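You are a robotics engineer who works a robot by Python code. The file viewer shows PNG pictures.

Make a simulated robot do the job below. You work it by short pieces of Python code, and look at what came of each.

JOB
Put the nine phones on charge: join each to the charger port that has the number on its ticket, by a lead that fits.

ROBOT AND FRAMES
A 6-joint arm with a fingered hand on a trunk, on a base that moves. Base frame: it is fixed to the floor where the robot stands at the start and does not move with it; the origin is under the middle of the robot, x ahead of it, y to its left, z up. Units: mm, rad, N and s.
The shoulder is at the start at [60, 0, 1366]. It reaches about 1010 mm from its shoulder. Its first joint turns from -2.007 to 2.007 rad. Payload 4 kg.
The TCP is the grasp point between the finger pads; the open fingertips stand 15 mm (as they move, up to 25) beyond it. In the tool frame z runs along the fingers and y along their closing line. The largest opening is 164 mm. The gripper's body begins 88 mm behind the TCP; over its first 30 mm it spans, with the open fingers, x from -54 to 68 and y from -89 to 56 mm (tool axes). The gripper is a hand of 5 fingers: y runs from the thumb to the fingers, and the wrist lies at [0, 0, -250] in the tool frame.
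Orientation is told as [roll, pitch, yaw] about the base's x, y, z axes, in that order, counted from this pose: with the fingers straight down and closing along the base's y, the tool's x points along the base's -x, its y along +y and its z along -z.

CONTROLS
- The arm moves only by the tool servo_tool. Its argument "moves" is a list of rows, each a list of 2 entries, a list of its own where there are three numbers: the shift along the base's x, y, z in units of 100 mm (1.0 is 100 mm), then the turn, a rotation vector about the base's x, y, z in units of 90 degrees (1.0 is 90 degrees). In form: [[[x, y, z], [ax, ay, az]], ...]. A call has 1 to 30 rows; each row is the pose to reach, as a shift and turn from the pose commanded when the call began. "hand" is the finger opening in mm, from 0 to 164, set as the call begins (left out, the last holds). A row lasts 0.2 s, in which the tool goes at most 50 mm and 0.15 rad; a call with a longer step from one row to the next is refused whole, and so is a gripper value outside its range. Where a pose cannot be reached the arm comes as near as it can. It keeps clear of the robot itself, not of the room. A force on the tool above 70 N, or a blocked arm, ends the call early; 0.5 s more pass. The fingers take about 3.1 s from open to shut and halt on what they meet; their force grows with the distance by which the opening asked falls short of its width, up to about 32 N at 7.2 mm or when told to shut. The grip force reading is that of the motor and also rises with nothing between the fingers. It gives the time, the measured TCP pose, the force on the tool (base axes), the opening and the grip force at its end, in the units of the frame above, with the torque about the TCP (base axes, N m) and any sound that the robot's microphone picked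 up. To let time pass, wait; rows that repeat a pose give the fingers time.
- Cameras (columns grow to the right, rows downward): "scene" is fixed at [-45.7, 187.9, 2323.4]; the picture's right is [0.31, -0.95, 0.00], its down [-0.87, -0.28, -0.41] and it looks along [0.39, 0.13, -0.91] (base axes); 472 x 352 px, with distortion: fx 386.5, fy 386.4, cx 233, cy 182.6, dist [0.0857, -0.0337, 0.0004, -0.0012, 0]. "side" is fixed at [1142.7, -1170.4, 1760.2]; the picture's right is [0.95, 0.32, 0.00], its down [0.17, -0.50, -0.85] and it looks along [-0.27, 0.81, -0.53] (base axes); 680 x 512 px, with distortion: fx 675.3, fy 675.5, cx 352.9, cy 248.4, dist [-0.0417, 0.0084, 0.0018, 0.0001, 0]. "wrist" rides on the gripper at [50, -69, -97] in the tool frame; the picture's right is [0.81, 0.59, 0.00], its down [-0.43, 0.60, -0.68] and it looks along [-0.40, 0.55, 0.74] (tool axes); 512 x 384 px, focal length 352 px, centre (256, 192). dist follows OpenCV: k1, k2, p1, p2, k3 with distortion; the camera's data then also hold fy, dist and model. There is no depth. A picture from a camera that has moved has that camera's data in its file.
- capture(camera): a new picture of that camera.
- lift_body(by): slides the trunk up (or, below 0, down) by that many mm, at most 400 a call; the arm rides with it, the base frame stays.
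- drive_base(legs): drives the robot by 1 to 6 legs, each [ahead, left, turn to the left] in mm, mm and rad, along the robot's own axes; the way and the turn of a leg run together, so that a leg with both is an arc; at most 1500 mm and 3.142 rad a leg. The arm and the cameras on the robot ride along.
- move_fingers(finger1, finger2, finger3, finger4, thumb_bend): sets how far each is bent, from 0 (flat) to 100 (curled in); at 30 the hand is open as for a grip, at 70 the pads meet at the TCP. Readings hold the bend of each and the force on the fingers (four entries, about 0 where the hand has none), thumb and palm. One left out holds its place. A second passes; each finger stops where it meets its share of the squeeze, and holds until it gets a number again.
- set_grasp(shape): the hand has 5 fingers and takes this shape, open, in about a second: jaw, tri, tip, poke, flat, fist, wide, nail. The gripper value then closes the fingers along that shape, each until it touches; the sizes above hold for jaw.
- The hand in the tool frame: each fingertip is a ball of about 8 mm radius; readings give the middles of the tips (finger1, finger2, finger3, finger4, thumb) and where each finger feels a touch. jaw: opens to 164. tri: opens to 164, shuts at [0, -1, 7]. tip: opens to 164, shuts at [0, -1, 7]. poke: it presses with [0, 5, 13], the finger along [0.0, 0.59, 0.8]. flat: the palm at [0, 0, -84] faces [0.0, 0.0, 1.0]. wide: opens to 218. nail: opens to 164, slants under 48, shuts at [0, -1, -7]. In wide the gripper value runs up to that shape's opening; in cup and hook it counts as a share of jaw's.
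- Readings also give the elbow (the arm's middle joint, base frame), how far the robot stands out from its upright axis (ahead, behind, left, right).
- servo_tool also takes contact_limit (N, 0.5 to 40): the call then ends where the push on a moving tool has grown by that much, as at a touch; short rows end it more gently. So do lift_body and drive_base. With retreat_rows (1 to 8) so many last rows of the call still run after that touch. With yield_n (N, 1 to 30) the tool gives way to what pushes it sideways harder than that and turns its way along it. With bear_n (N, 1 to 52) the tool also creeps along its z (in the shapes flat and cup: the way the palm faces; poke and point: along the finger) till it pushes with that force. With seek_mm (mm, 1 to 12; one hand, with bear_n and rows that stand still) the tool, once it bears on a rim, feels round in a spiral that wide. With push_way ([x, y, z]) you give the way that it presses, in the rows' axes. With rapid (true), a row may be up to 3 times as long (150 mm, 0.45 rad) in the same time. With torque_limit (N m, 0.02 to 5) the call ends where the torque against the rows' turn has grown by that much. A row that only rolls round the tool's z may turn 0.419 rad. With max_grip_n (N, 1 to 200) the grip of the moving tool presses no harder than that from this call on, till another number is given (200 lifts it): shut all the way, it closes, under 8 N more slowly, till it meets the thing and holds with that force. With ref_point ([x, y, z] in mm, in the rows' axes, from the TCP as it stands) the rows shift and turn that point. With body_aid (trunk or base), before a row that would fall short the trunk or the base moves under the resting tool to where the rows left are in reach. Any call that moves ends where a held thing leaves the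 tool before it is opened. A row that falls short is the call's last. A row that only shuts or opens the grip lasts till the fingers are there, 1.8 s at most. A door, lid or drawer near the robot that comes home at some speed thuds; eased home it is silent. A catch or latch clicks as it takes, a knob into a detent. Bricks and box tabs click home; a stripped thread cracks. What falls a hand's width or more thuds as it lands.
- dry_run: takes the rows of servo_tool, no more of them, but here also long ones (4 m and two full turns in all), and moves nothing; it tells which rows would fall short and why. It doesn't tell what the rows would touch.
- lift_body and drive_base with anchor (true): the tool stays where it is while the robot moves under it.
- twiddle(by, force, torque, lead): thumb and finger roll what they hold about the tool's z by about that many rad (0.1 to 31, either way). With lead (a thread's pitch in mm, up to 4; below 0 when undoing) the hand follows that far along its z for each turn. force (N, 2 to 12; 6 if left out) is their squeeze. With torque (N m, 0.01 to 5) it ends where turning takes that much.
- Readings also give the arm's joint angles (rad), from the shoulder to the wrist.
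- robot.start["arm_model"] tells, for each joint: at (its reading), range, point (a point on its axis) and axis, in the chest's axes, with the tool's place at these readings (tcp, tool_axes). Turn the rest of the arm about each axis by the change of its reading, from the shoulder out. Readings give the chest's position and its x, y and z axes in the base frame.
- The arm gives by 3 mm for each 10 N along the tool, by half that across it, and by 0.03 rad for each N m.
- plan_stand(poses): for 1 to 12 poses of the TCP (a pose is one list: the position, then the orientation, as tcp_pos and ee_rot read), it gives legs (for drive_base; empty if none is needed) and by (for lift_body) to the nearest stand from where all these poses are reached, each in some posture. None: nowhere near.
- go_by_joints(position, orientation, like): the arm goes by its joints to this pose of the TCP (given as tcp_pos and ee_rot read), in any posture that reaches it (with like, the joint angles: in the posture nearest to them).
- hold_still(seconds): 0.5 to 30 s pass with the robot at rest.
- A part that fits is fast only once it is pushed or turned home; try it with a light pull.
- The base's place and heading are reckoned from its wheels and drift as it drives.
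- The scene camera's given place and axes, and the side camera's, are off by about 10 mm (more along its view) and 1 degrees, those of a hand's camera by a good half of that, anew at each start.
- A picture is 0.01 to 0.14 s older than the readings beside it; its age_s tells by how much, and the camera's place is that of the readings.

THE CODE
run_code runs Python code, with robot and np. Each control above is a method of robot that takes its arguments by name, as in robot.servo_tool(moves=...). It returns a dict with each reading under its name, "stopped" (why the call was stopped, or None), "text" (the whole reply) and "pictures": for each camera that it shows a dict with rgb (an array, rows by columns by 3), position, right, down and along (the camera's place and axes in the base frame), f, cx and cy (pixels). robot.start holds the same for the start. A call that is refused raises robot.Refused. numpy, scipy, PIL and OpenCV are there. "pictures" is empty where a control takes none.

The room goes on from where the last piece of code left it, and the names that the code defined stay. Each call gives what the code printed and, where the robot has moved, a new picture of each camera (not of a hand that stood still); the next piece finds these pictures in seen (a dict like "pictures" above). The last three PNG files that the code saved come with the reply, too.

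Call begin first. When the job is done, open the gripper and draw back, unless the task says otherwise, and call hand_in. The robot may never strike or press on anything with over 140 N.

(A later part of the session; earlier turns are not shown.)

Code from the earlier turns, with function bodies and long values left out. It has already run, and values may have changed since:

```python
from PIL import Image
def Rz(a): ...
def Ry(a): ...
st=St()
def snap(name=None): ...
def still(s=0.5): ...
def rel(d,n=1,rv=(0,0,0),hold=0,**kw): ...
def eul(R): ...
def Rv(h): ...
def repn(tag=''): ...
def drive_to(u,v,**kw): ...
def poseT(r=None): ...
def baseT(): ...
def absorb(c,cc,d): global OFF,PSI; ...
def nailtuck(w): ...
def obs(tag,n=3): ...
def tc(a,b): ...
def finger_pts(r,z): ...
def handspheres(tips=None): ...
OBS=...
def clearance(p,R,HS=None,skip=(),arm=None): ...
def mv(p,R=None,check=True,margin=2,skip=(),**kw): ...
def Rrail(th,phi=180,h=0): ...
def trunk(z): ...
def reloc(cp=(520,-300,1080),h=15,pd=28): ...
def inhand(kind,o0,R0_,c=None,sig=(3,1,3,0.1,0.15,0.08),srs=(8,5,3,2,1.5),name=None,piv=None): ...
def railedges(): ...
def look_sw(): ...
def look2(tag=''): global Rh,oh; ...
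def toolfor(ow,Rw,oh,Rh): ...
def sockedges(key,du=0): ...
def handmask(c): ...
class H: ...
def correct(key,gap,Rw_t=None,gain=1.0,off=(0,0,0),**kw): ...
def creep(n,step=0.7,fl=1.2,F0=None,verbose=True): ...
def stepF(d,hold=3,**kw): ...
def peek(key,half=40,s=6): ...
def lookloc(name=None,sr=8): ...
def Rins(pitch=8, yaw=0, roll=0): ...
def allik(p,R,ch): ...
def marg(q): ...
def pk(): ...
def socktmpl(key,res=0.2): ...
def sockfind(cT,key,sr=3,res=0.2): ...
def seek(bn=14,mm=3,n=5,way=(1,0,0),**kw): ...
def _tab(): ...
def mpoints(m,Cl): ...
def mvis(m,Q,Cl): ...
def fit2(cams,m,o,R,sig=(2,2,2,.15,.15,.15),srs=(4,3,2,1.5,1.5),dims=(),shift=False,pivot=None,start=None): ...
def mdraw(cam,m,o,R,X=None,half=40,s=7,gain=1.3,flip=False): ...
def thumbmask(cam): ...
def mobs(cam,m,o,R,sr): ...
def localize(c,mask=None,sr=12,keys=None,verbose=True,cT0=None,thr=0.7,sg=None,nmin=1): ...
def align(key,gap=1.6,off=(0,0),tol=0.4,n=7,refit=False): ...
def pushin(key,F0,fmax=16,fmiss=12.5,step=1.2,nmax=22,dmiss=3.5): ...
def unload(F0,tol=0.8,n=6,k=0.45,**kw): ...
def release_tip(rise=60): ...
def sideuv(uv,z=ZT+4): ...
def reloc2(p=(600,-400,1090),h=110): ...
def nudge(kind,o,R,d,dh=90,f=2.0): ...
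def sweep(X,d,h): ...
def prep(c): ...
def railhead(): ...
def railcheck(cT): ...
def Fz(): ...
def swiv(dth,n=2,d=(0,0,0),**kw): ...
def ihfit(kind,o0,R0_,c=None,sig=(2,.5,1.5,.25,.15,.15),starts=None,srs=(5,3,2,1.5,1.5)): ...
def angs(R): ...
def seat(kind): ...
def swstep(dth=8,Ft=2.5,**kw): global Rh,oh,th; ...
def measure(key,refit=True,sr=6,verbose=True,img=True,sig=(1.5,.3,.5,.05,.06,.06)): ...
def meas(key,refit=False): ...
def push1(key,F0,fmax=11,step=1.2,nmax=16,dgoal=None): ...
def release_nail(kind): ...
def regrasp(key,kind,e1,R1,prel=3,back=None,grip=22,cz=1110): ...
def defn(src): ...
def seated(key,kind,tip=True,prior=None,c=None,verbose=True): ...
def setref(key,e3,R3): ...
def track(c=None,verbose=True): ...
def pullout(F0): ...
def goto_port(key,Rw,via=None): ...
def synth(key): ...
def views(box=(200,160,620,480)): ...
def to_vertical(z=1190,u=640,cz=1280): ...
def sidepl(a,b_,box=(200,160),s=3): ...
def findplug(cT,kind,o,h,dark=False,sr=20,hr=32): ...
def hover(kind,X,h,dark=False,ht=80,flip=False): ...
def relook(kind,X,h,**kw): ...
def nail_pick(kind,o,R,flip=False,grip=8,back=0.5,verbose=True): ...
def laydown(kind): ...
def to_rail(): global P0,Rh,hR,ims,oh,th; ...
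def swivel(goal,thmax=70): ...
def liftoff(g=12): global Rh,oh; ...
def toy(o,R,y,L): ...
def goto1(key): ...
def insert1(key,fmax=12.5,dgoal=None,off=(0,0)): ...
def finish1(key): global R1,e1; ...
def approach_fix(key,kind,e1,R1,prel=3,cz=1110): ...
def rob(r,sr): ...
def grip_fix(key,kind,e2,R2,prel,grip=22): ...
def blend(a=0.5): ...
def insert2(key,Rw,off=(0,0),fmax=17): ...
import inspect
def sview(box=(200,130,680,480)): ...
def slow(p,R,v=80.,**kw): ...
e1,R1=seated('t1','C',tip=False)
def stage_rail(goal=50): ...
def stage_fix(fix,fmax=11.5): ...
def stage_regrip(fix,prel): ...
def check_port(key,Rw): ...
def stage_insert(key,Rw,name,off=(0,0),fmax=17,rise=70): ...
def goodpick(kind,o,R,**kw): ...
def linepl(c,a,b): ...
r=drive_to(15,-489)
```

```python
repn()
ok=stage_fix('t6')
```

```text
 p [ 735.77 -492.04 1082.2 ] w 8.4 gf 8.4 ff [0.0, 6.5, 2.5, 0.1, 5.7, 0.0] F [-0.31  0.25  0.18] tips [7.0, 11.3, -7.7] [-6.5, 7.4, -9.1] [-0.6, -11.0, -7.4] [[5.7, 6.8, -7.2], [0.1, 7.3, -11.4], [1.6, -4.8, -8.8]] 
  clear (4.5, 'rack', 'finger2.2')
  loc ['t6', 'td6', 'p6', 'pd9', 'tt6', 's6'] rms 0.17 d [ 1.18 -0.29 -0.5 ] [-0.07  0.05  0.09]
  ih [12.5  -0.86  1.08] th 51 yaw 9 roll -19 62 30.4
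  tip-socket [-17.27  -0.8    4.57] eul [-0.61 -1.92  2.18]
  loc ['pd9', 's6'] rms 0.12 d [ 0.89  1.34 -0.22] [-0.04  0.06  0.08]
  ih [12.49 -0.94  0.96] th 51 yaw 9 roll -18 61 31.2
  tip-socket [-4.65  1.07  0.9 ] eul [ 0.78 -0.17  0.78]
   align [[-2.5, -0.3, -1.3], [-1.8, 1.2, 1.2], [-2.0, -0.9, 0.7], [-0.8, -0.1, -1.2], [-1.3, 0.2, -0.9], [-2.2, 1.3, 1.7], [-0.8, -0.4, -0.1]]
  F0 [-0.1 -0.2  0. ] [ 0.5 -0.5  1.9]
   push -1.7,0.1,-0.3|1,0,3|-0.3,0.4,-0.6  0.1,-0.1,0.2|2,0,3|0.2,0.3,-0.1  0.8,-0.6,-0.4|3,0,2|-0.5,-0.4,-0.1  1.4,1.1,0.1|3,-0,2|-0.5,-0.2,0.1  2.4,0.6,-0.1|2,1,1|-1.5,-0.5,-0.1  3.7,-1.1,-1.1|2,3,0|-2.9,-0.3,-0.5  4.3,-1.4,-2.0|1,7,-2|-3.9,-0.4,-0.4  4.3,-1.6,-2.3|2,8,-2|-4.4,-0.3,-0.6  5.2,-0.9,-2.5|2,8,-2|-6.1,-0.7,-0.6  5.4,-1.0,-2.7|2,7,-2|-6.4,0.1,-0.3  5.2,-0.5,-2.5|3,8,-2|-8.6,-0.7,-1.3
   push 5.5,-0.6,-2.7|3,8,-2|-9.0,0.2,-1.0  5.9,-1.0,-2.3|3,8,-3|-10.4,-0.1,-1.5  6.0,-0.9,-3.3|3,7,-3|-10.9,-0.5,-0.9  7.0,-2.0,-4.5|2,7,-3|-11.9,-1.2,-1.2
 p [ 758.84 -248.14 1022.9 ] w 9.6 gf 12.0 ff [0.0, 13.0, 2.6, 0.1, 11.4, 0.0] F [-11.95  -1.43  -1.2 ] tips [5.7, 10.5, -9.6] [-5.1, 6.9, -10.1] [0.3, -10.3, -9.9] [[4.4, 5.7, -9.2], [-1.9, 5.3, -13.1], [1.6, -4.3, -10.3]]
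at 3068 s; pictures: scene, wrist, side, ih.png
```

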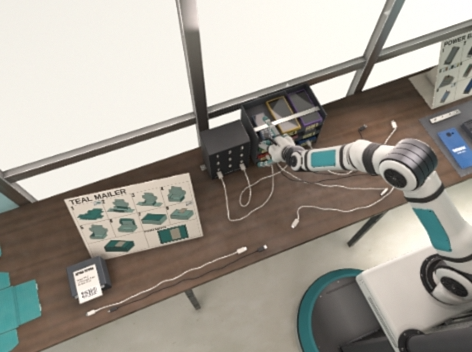

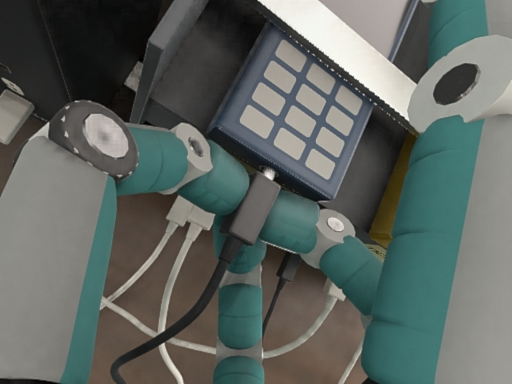

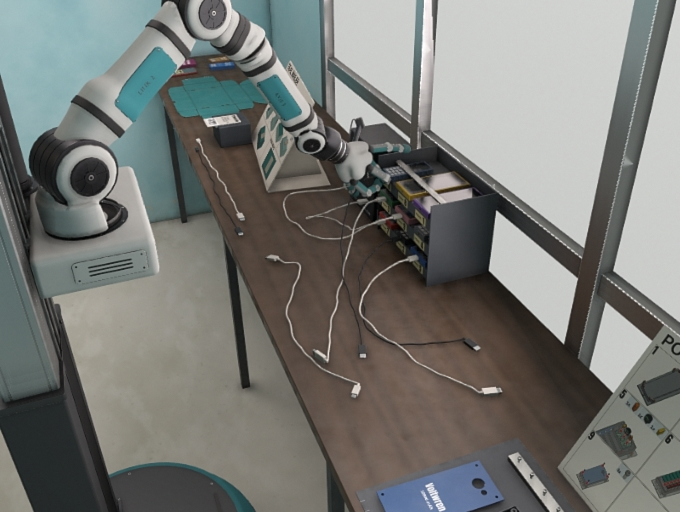

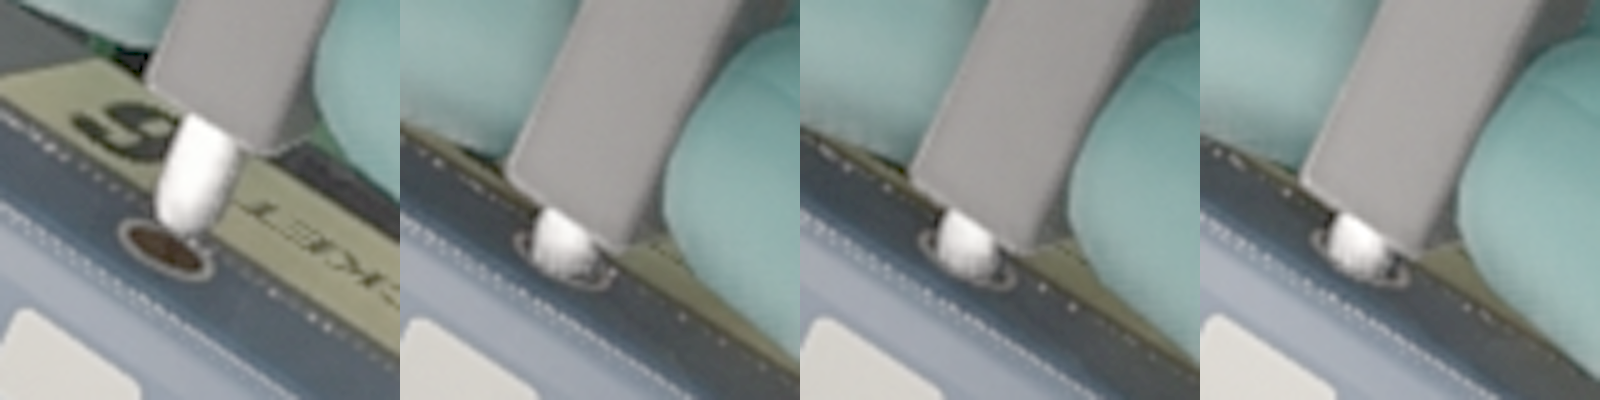

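```python
finish1('t6'); im0=H.sim; approach_fix('t6','B',e1,R1,3); Image.fromarray(np.hstack([im0,H.sim])).save('ih.png')
```

```text
pull test 2.0
  seated t6 [-4.21 -0.45 -0.09] [ 1.5  4.7 -0.5] 78 0.42 44.5 
  seated t6 [-3.92 -0.29 -0.1 ] [ 1.2 -0.4  0.3] 81 0.47 45.0 
  q [-0.496, 0.525, 0.0, 1.995, 0.654, -0.911, 2.777]
at 3095 s; pictures: scene, wrist, side, ih.png
```

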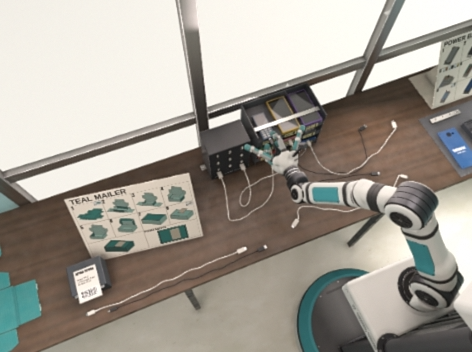

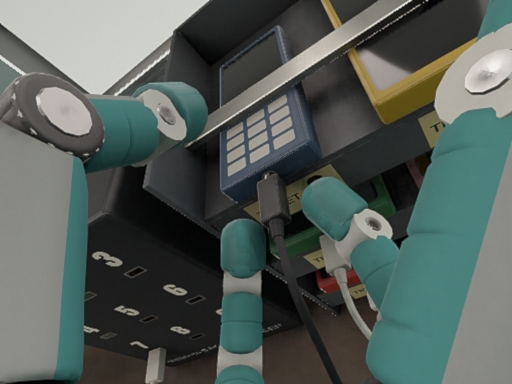

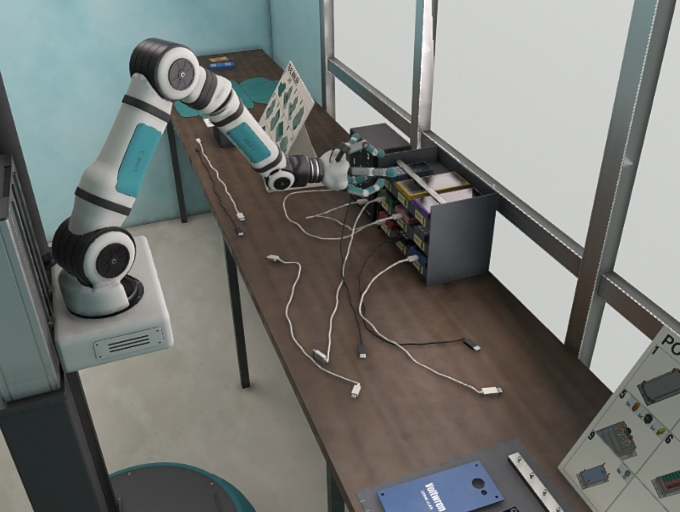

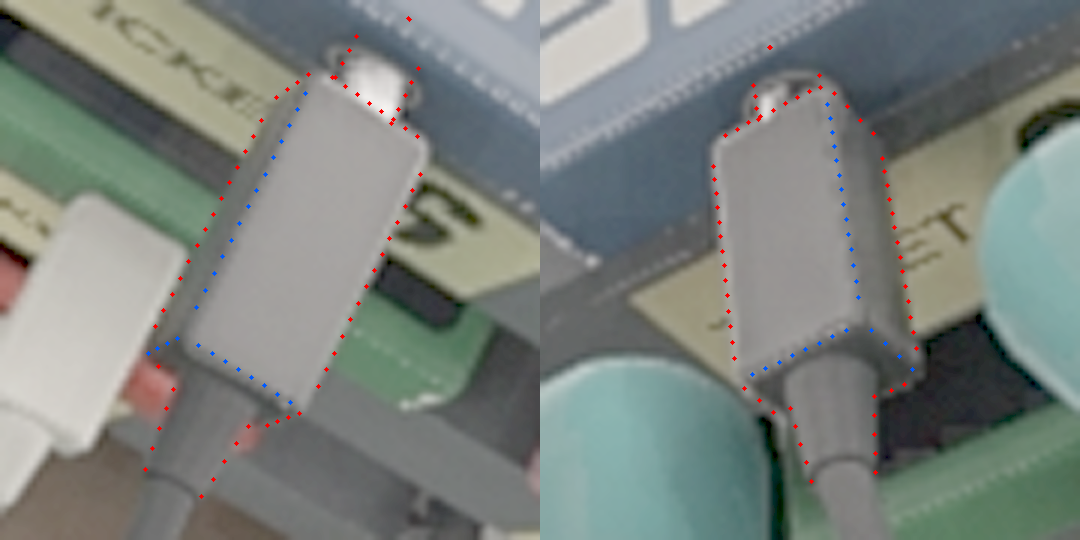

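```python
grip_fix('t6','B',H.e2,H.R2,3); pullout(H.F0); track(); blend(0.5); Image.fromarray(np.hstack([H.im,H.tim])).save('ih.png')
def shift_base(v=-660,u=12):
    drive_to(u,v,anchor=True); still(0.6); c=snap(); cc,d=localize(c,mask=handmask(c),sr=12); print('base',baseT())
    if cc is None: raise RuntimeError('no fix')
    absorb(c,cc,d); H.d=np.r_[0,0,d[2]/2,0,0,0]
rel([-10,0,25],4,hold=1); shift_base(-662)
Rw=Rz(np.radians(0.5))
if check_port('t4',Rw): goto_port('t4',Rw); Image.fromarray(H.im).save('s.png')
```

```text
seated t6 [-4.06 -0.41  0.01] [ 1.4 -0.2  0.2] 80 0.46 46.9 
  seated t6 [-4.63 -0.34 -0.18] [ 2.5 -1.8  0.2] 60 0.45 30.9 
  grip err [-0.9 -0.5  0.8] F [0.  0.1 0.3]
  gripped p [ 744.33 -250.04 1033.71] w 6.2 gf 21.7 ff [0.0, 14.5, 13.4, 0.1, 20.7, 0.0] F [-0.59 -0.2   0.2 ] tips [5.8, 8.9, 6.9] [-6.7, 8.0, 5.9] [0.4, -10.1, 5.6] [[3.7, 4.5, 5.8], [-4.5, 5.2, 6.2], [-0.1, -4.0, 6.9]] 
  seated t6 [-4.29 -0.31 -0.15] [ 2.2 -1.5 -0.5] 38 0.58 16.3 
  inhand [ 0.06 -0.75 19.94] [4.3 0.6 0.2]
  pull [1.9, 3.8, 0.5, -0.2, -0.3, -0.2]
  track d [ 0.64  0.77 -0.54] [-0.   2.1  0.8] 16.2 ref 15.9
  loc ['t6', 'td6', 'p5', 'p6', 'pd6', 'pd7', 'p8', 'pd8', 's6'] rms 0.13 d [ 0.35 -0.37 -0.22] [-0.19  0.01 -0.  ]
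base [  16.5  -659.99    0.55]
  tool [-0.1  3.2  0.7] 0.0 [-0.46  0.78  0.    1.94  0.5  -1.14  2.95] (5.9, 'rack', 'thumb_bend.2')
  q [-0.489, 0.728, 0.0, 2.03, 0.524, -1.171, 2.948] F [ 0.3  0.3 -0.3]
  loc ['td1', 'td4', 'td7', 'tt1', 'tt8', 's8', 's1', 's4'] rms 0.33 d [-0.24  0.34  0.79] [-0.09 -0.04 -0.06]
  tip-socket [-15.87  -0.32   6.05] eul [-0.34  0.33  0.64]
at 3132 s; pictures: scene, wrist, side, ih.png, s.png
```

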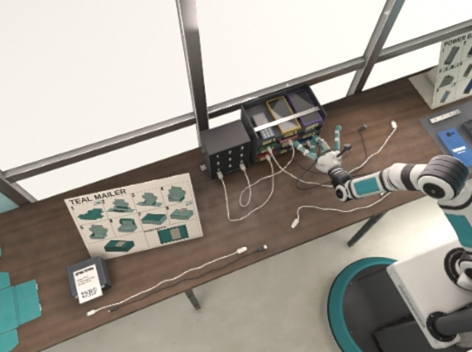

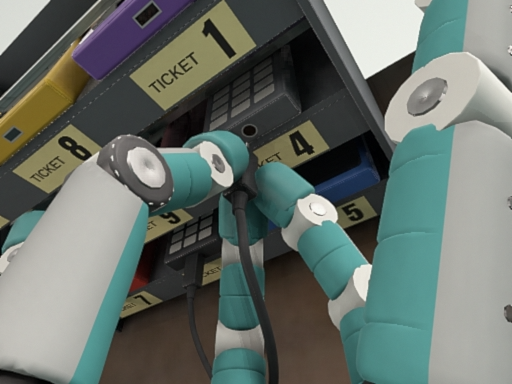

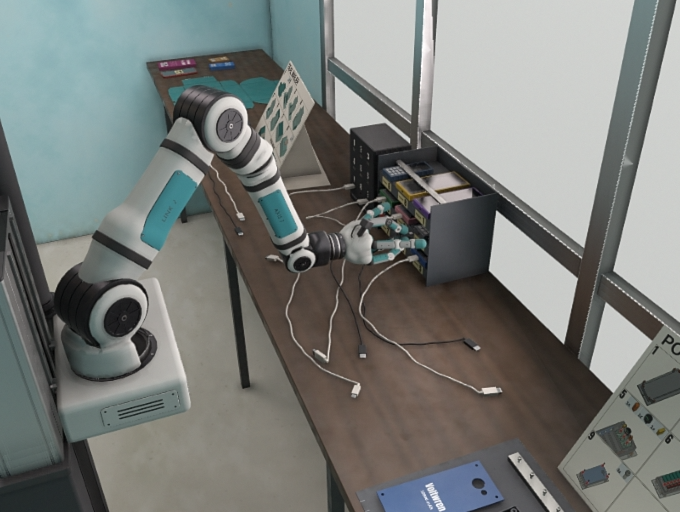

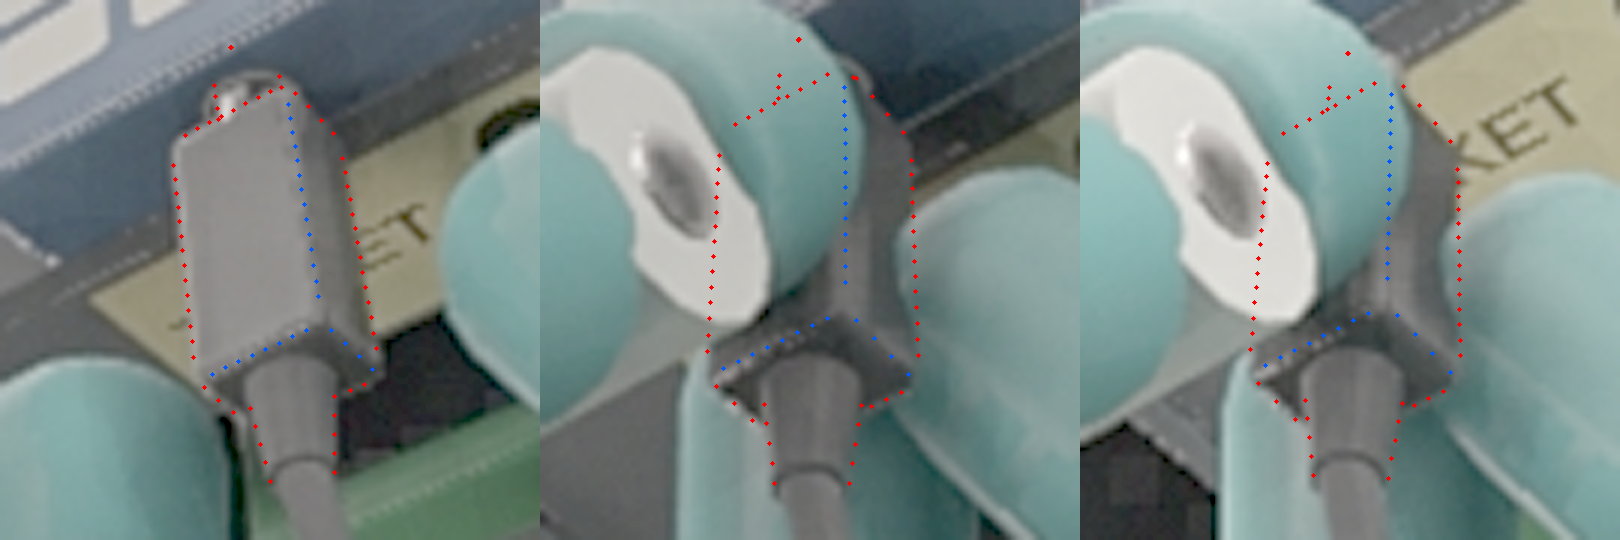

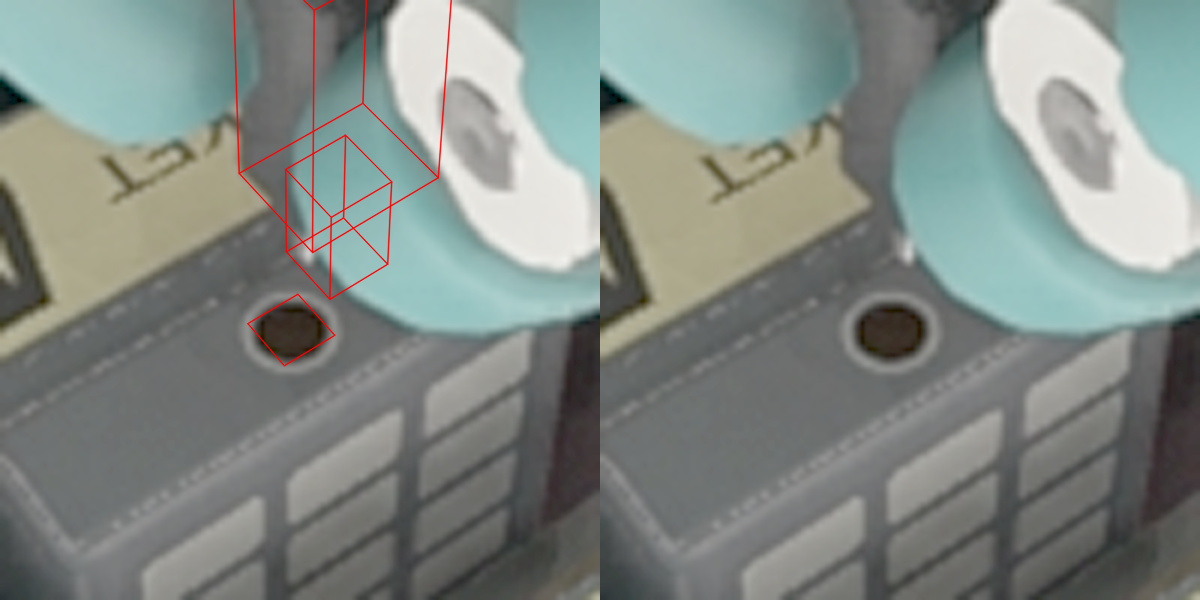

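```python
print(stage_insert('t4',Rw,'L9')); sc=sview()
```

```text
align [[-2.9, -0.8, 0.2], [-1.9, 0.6, -0.4], [-1.6, -0.3, 0.4]]
  F1 [0.1 0.6 0. ] eul [-0.2 -0.2  0.6] tool [-0.3  3.   0.8]
   push 0.2,-0.5,0.1|0.3,-0.5,-0.2  1.3,-0.3,0.5|0.1,-0.4,-0.1  2.2,-0.3,0.5|-1.4,0.3,0.8  3.2,-0.5,0.5|-2.9,0.6,0.6  4.3,-0.3,0.8|-5.2,-0.1,0.0  4.8,-0.7,0.8|-5.3,0.5,-0.1  5.7,-0.5,0.9|-7.2,0.1,-0.4  6.3,-0.4,0.9|-9.3,0.4,-0.1  7.1,0.1,0.4|-10.8,-0.5,1.0  7.5,0.5,0.5|-11.8,-0.8,0.9  10.1,0.3,0.4|-9.3,-0.2,0.4  11.0,0.1,0.4|-8.8,0.3,0.2  11.4,0.5,0.2|-11.0,-0.2,0.4  11.8,0.5,0.3|-15.0,-0.4,-0.4  12.0,0.4,0.3|-17.0,0.4,-1.2
  track d [-0.97  0.19 -0.24] [-0.2  1.2 -0.4] 14.1 ref 15.9
[ 1.73 -0.49  0.71]
  seated t4 [ 0.89 -0.1   0.  ] [-0.1 -3.4 -2.1] 54 0.5 28.9 
True
at 3164 s; pictures: scene, wrist, side, ih.png, side.png
```

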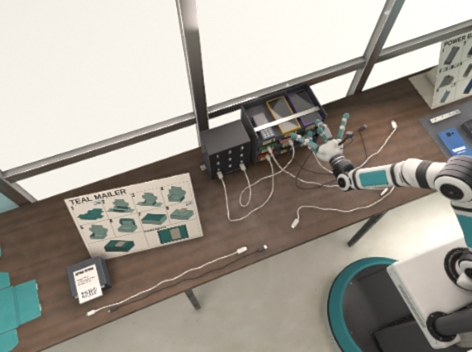

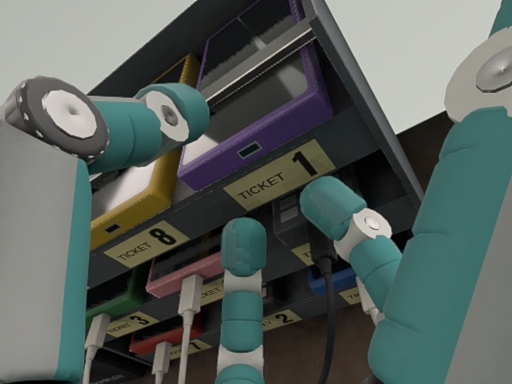

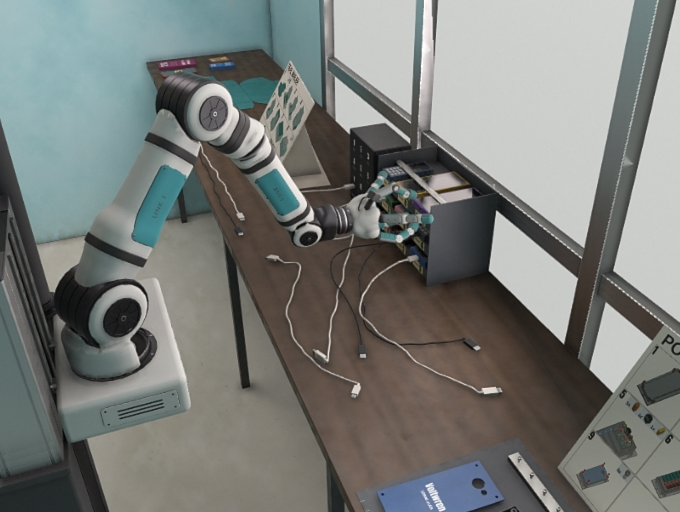

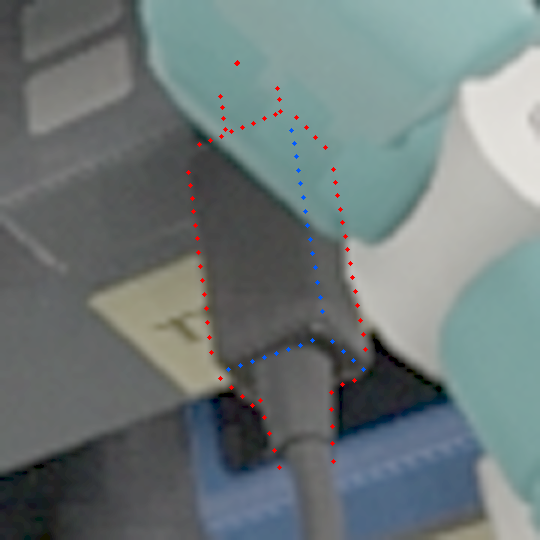

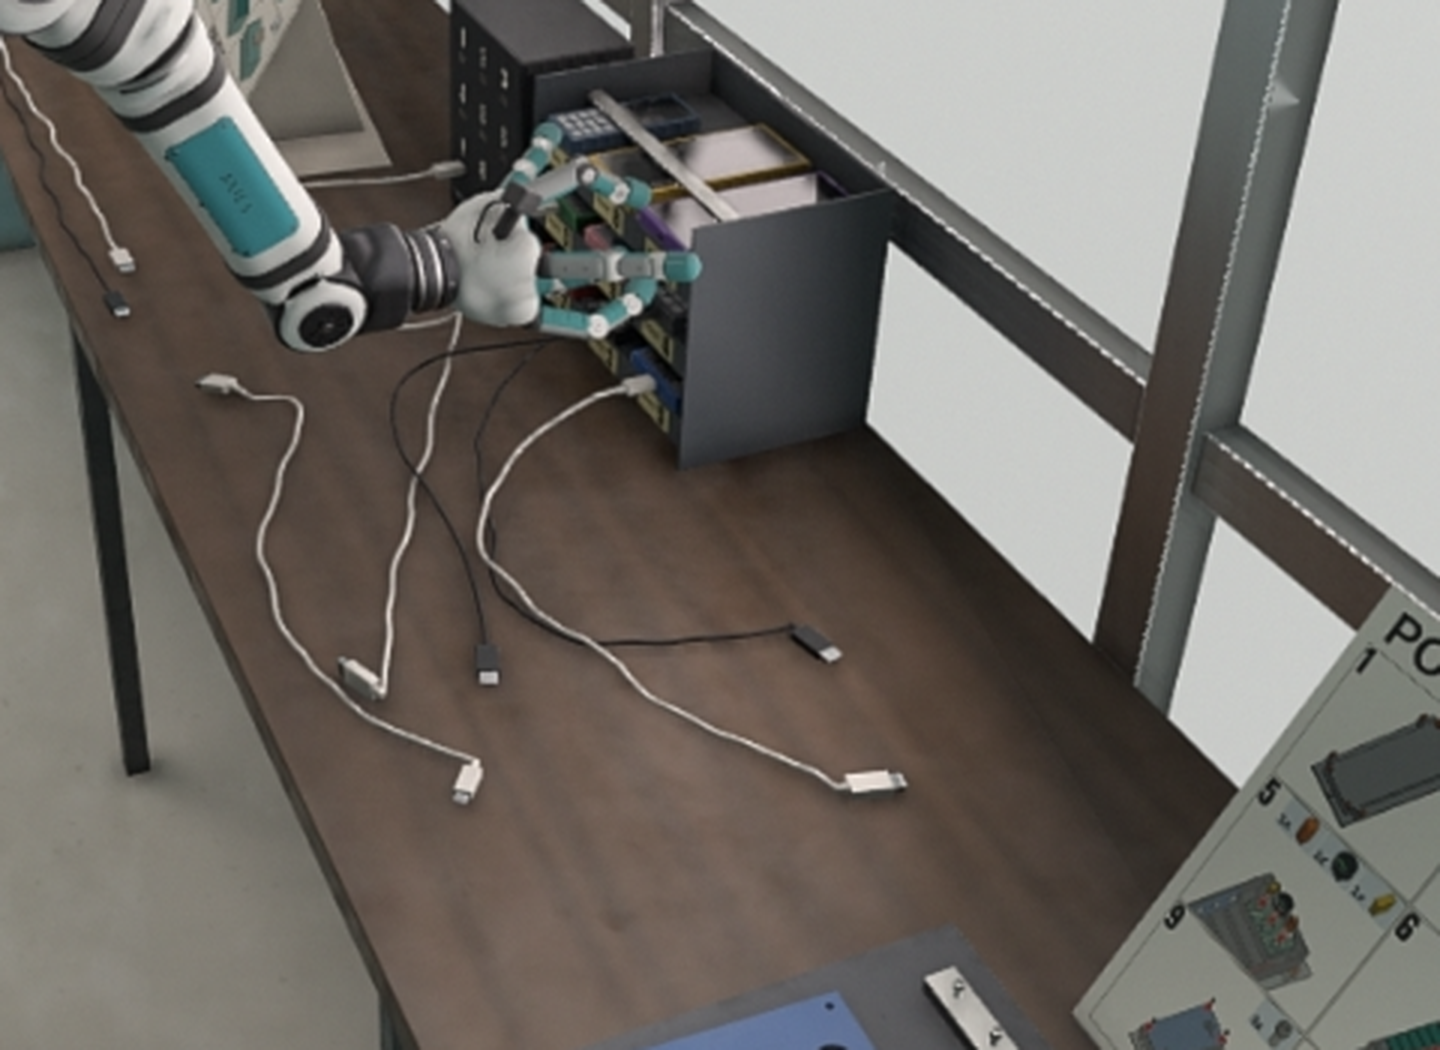

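```python
to_vertical(); drive_to(15,-470); print(baseT()); H.kind='C'; H.dark=False
X,h=sidepl((474,765),(461,800),box=(200,130)); print(X,h)
mv([520,-680,1080],Rv(-70)); o,R=hover('C',X,max(h,-105)); o,R=relook('C',o-12*R[:,0],eul(R)[2]); Image.fromarray(H.im).save('ih.png'); print(st.r['joint angles'])
```

```text
short 5.9 0.001
vertical [0.003, 0.466, 0.0, 1.625, -0.003, 1.049, 1.576]
[  11.65 -469.04    0.2 ]
[ 485.93 -750.62  855.3 ] -126.27795910832197
plug [ 475.6 -759.6  855. ] -127.9 85 0.51 49.3
plug [ 475.5 -759.6  855. ] -128.1 84 0.52 47.8
[0.628, 0.787, 0.0, 1.784, 0.002, 0.571, 2.78]
at 3186 s; pictures: scene, wrist, side, ih.png
```

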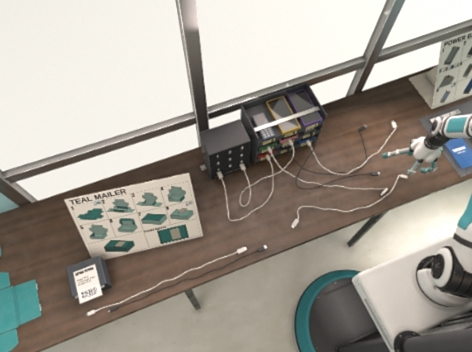

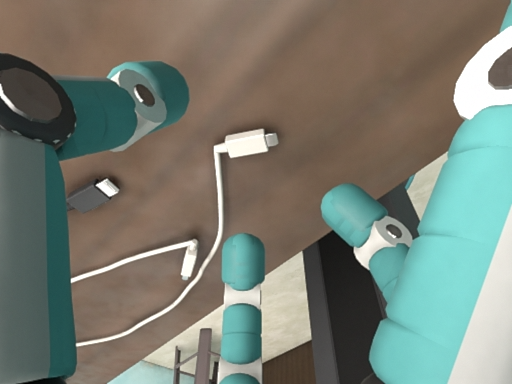

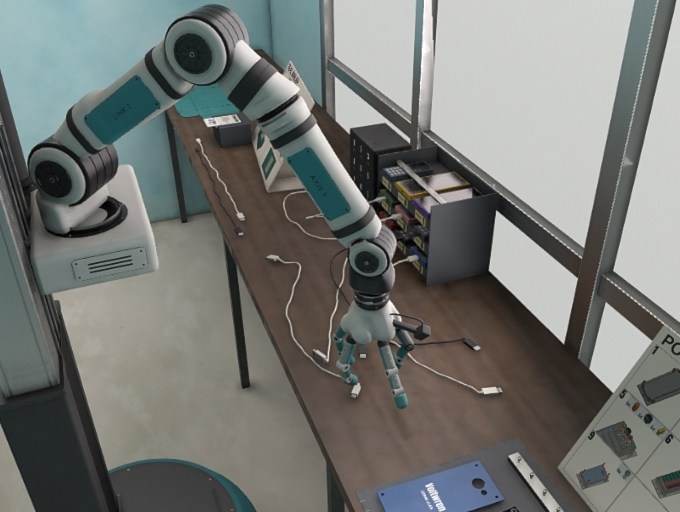

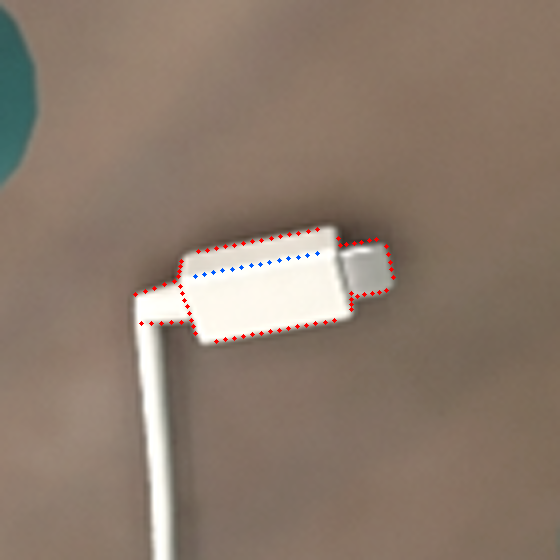

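```python
drive_to(15,-390,anchor=True); o,R=relook('C',o-12*R[:,0],eul(R)[2])
ok=goodpick('C',o,R,dh=12,back=0); print(ok,st.r['joint angles'])
```

```text
plug [ 478.  -759.1  855. ] -128.1 84 0.56 46.1
picked p [ 484.53 -748.76  875.8 ] w 12.3 gf 7.6 ff [0.0, 3.3, 4.3, 0.1, 6.9, 0.0] F [-0.07  0.03 -0.16] tips [8.1, 11.2, -7.9] [-7.1, 11.5, -8.2] [-0.1, -14.3, -7.6] [[6.8, 5.7, -4.6], [-6.8, 3.9, -3.7], [0.0, -8.1, -7.5]] 
  in hand [11.1 -0.1 -3.2] th 1 yaw -3 roll 7 22.6
True [0.733, 0.939, 0.0, 1.682, 0.002, 0.517, 2.868]
at 3201 s; pictures: scene, wrist, side, ih.png
```

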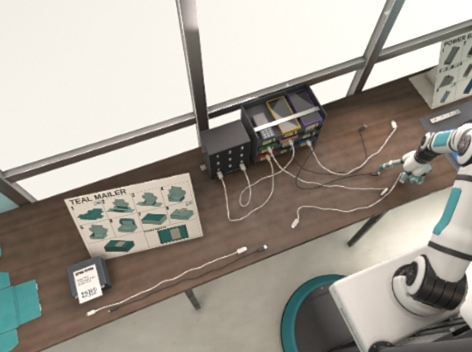

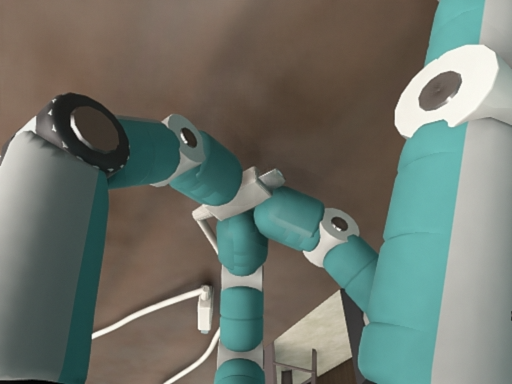

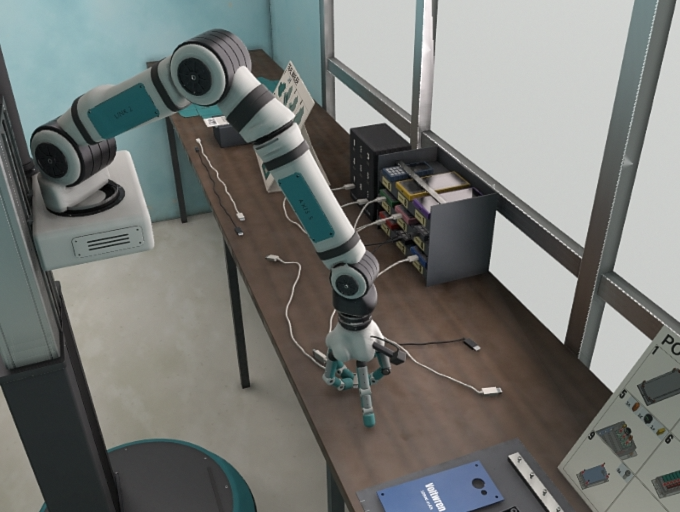

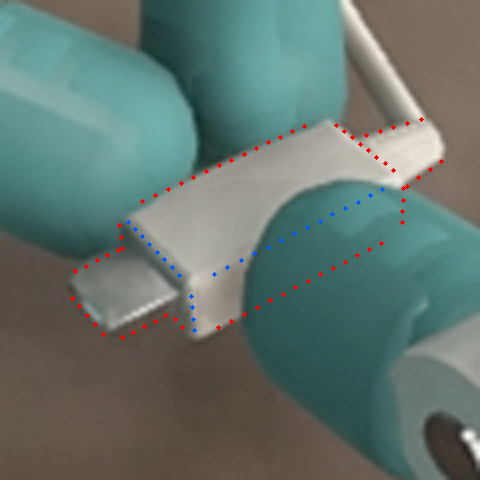

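```python
slow([495,-720,1000],Rv(-70),130); slow([560,-560,1150],Rv(-20),150); sc=sview(); stage_rail(50)
```

```text
base [  16.19 -491.83    0.37] 
  loc ['t1', 'td1', 'td9', 'td2', 'tt1', 's1'] rms 0.17 d [-2.01  3.77 -0.78] [ 0.02  0.   -0.24]
over rail [11.6 -0.5 -3.6] th -1 yaw -1 roll 10 21.1
seated p [ 784.69 -493.52 1064.41] w 13.6 gf 4.5 ff [0.1, 1.6, 3.2, 0.1, 6.4, 0.1] F [-0.6   0.93  5.31] tips [8.2, 10.3, -8.3] [-7.5, 10.0, -8.5] [-0.3, -13.8, -7.7] [[8.0, 4.2, -8.1], [-7.8, 3.1, -6.9], [0.0, -8.0, -8.2]] 
   [10.8  0.8 -4. ] th 3 yaw -5 roll 10 20.0
8 | th 8 yaw -3 roll -0 cen [-0.9  0.1 -5.3] sc 26.1 w 13.7 ff [0.0, 2.5, 2.7, 0.1, 4.3] F [0.2 0.4 2.6] b 15.0
16 | th 11 yaw -2 roll -1 cen [-1.  -0.2 -6.1] sc 30.2 w 13.2 ff [0.0, 2.2, 2.4, 0.1, 4.5] F [0.5 0.3 1.8] b 15.0
24 | th 17 yaw -2 roll -2 cen [-0.6 -0.1 -6.8] sc 32.3 w 13.1 ff [0.0, 2.2, 2.8, 0.2, 4.1] F [ 0.  -0.6  2. ] b 15.0
32 | th 22 yaw -2 roll -1 cen [-0.2  0.2 -7.6] sc 32.1 w 13.1 ff [0.0, 2.7, 2.1, 0.0, 4.0] F [0.2 0.4 1.7] b 15.0
40 | th 29 yaw -2 roll -5 cen [ 0.6  0.1 -8.5] sc 37.3 w 13.0 ff [0.0, 2.6, 2.0, 0.1, 3.5] F [ 0.2 -0.5  1.4] b 15.0
48 | th 41 yaw 4 roll -17 cen [  2.    0.1 -10. ] sc 37.3 w 13.2 ff [0.1, 2.3, 0.7, 0.0, 2.1] F [0.2 0.4 0.1] b 12.0
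56 | th 53 yaw 2 roll -16 cen [  2.8  -0.1 -10.3] sc 36.6 w 11.8 ff [0.0, 2.9, 0.0, 0.0, 1.8] F [ 0.3 -0.1  0.8] b 17.0
off p [ 740.68 -491.39 1078.21] w 10.6 gf 8.5 ff [0.0, 6.8, 2.5, 0.0, 5.9, 0.0] F [-0.14  0.17 -0.17] tips [7.1, 11.0, -7.2] [-5.7, 7.8, -8.5] [-0.3, -11.5, -8.4] [[4.6, 5.5, -7.2], [-0.4, 8.0, -11.8], [2.2, -7.0, -7.4]] 
   [10.  -0.5 -1.3] th 53 yaw 4 roll -18 36.1
at 3244 s; pictures: scene, wrist, side, side.png, ih.png
```

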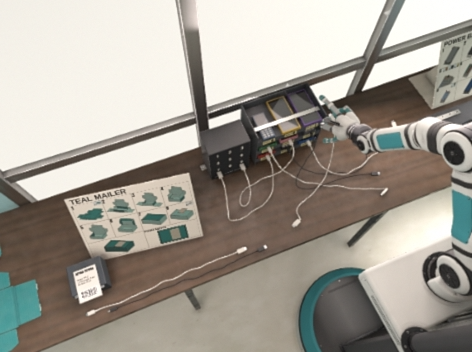

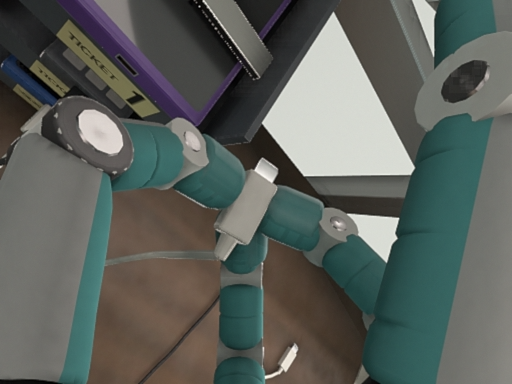

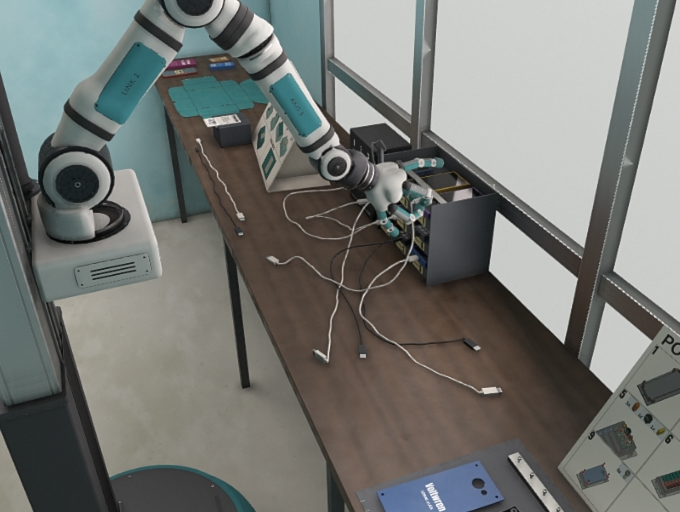

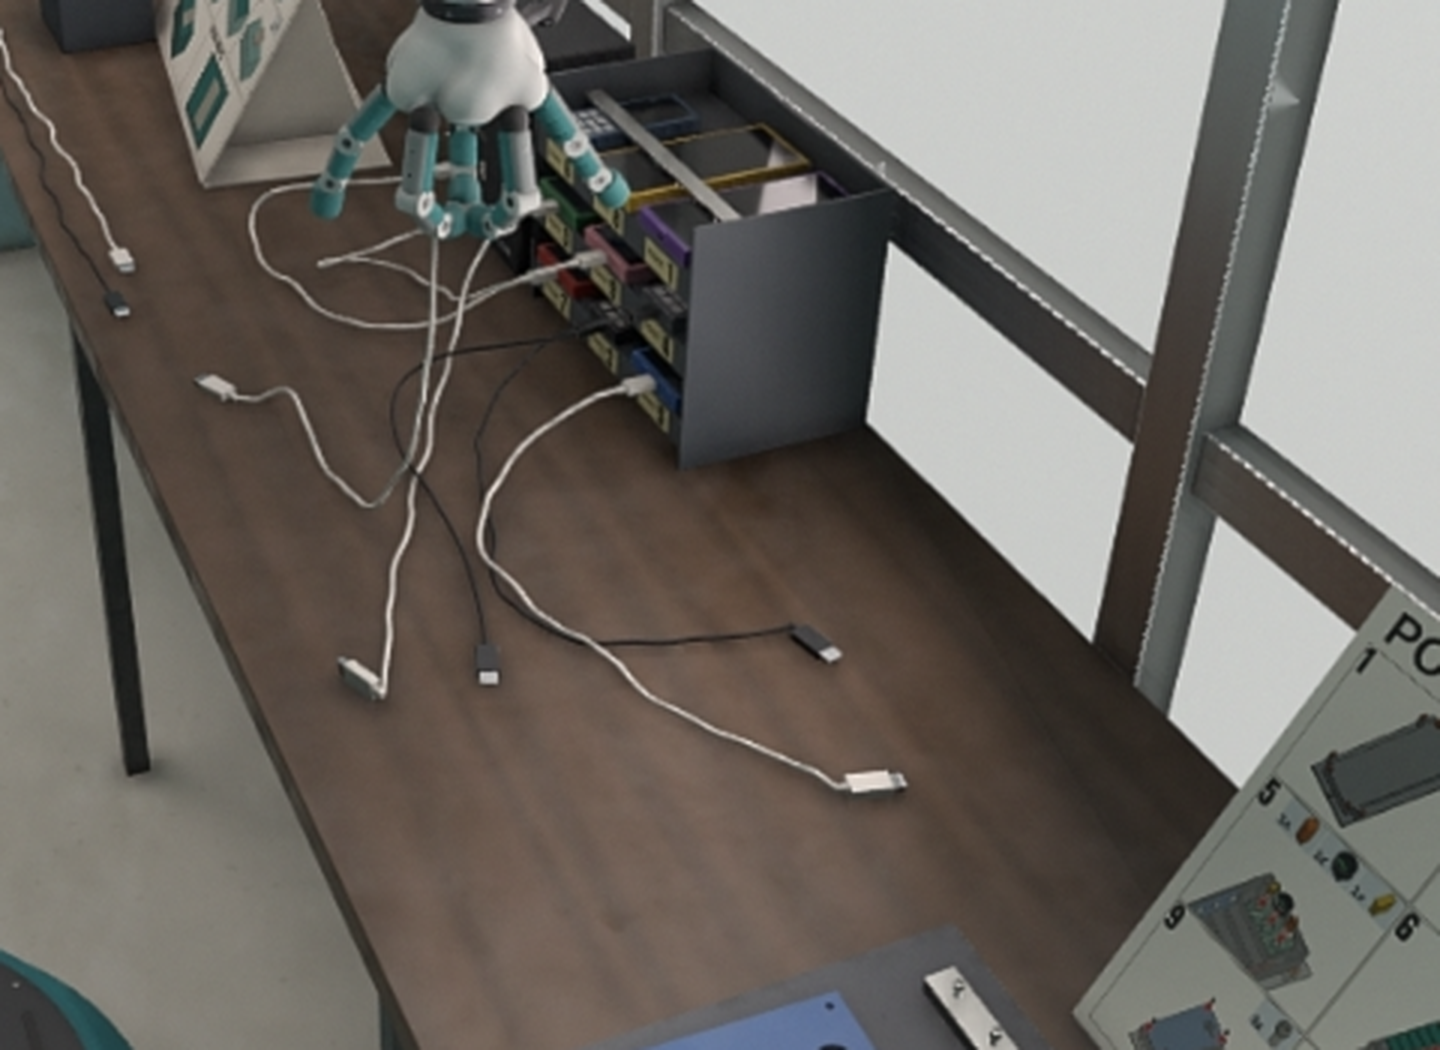

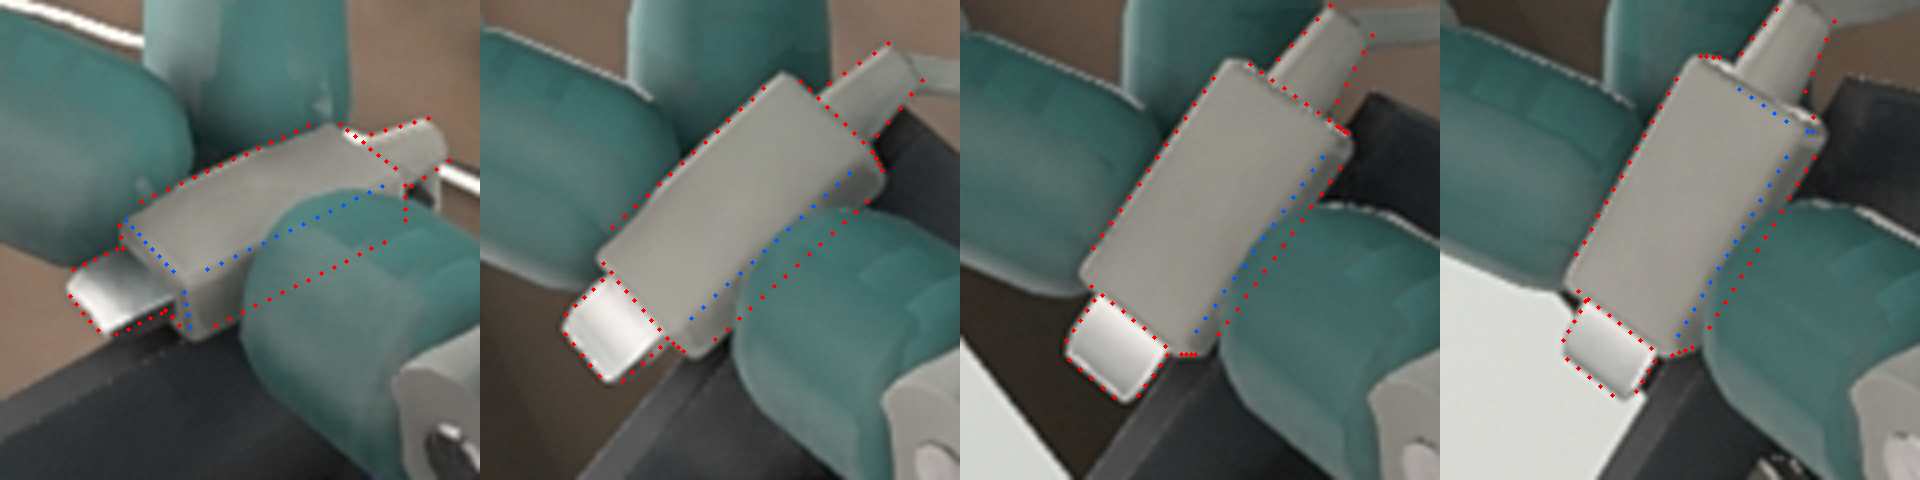

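```python
ok=stage_fix('t8')
```

```text
clear (0.7, 'rack', 'finger2.2')
  loc ['t8', 'td8', 'td3', 'tt8', 's8'] rms 0.25 d [ 1.48 -0.18 -1.44] [-0.08  0.02  0.09]
  ih [10.12 -0.3  -0.86] th 53 yaw 5 roll -18 64 33.0
  tip-socket [-17.31  -0.28   2.64] eul [0.18 0.59 0.56]
  loc ['td6', 't8', 's8'] rms 0.19 d [0.24 0.75 0.16] [-0.03  0.02  0.1 ]
  ih [10.07 -0.17 -0.76] th 54 yaw 4 roll -19 74 36.0
  tip-socket [-5.7   0.29 -0.56] eul [-0.75  0.81 -0.18]
   align [[-3.1, -0.3, 0.1], [-1.1, -0.5, -0.2], [-1.5, 0.6, -0.0], [-1.5, 0.5, 0.1], [-1.2, -0.3, -0.2]]
  F0 [-0.6  0.1 -0.4] [-0.2  0.9 -0.3]
   push -0.5,-0.2,-0.7|1,1,1|0.5,0.0,0.2  -0.3,0.0,-0.2|1,1,1|-0.0,-0.1,-1.0  0.7,-0.2,-0.4|2,2,0|-1.4,0.2,-0.0  1.1,-0.3,-0.5|2,2,0|-2.1,0.5,0.8  2.1,0.5,-3.2|2,3,0|-3.3,0.9,0.1  3.5,0.4,-1.0|2,4,0|-5.2,1.8,-0.3  2.4,-0.4,-1.3|3,3,-1|-6.1,1.1,0.1  2.9,-0.3,-1.3|4,4,-2|-6.9,0.4,0.0  3.0,-0.4,-1.3|4,3,-2|-8.0,0.9,0.9
   push 3.3,-0.2,-1.7|5,3,-2|-9.8,1.6,-0.2  3.4,-0.1,-1.4|5,3,-3|-10.5,0.6,-0.2  3.1,-0.1,-0.5|5,3,-2|-12.1,0.4,-0.2
 p [ 762.22 -342.7  1026.91] w 9.6 gf 12.0 ff [0.0, 14.1, 3.7, 0.1, 12.0, 0.0] F [-12.74   0.46  -0.54] tips [4.3, 12.3, -9.6] [-6.5, 5.9, -9.9] [0.3, -10.5, -9.5] [[2.9, 7.3, -9.2], [-2.7, 3.6, -12.5], [2.7, -6.3, -7.7]]
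at 3267 s; pictures: scene, wrist, side, ih.png
```

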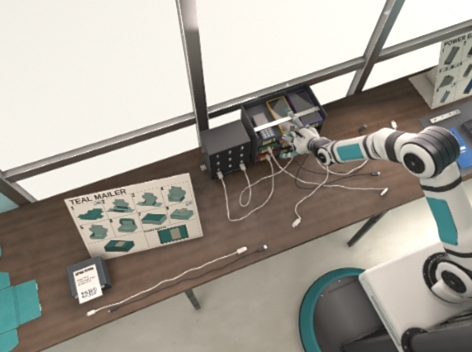

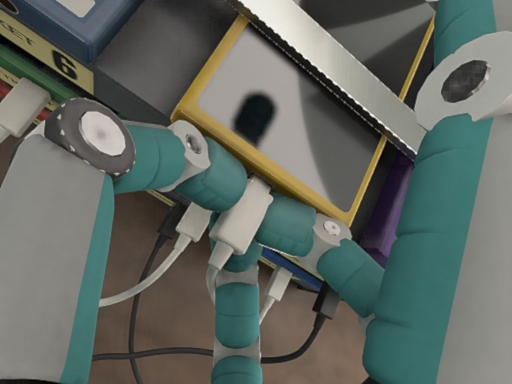

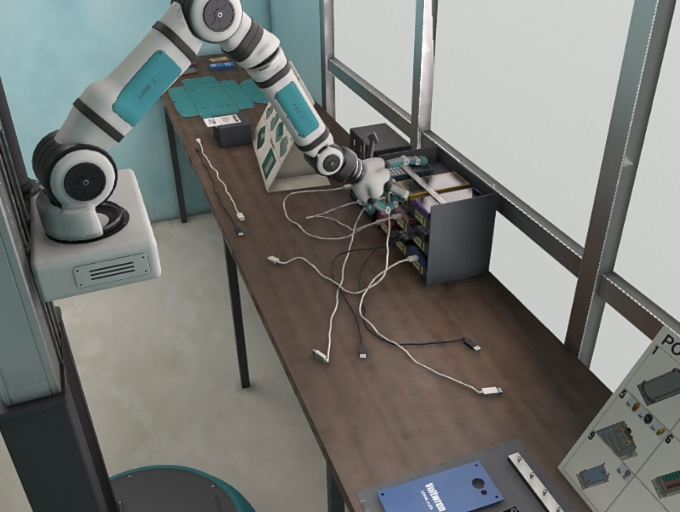

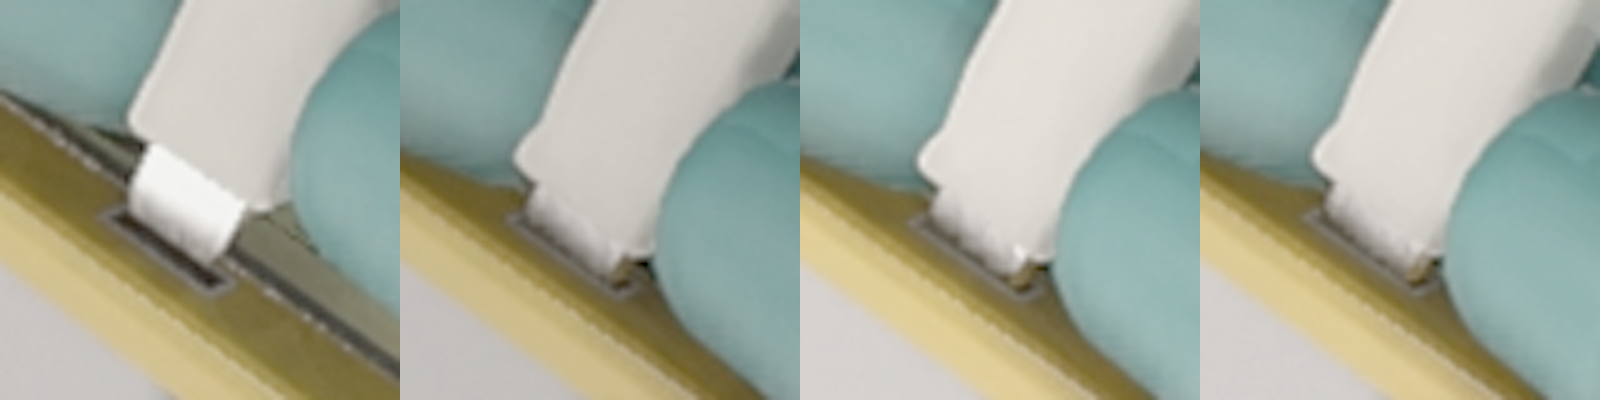

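```python
defn(inspect.getsource(approach_fix).replace("if key=='t1' and","if key in ('t1','t8') and"))
finish1('t8'); im0=H.sim; approach_fix('t8','C',e1,R1,2); Image.fromarray(np.hstack([im0,H.sim])).save('ih.png')
```

```text
pull test 2.5
  seated t8 [-5.94 -1.12  0.09] [ 2.6  5.9 -2.7] 73 0.32 47.9 
  base [  10.1  -663.18    0.53] 
  seated t8 [-3.   -0.11 -0.  ] [3.1 3.3 0. ] 80 0.3 53.8 
  q [-0.661, 0.618, 0.0, 1.817, 0.918, -0.939, 2.601]
at 3304 s; pictures: scene, wrist, side, ih.png
```

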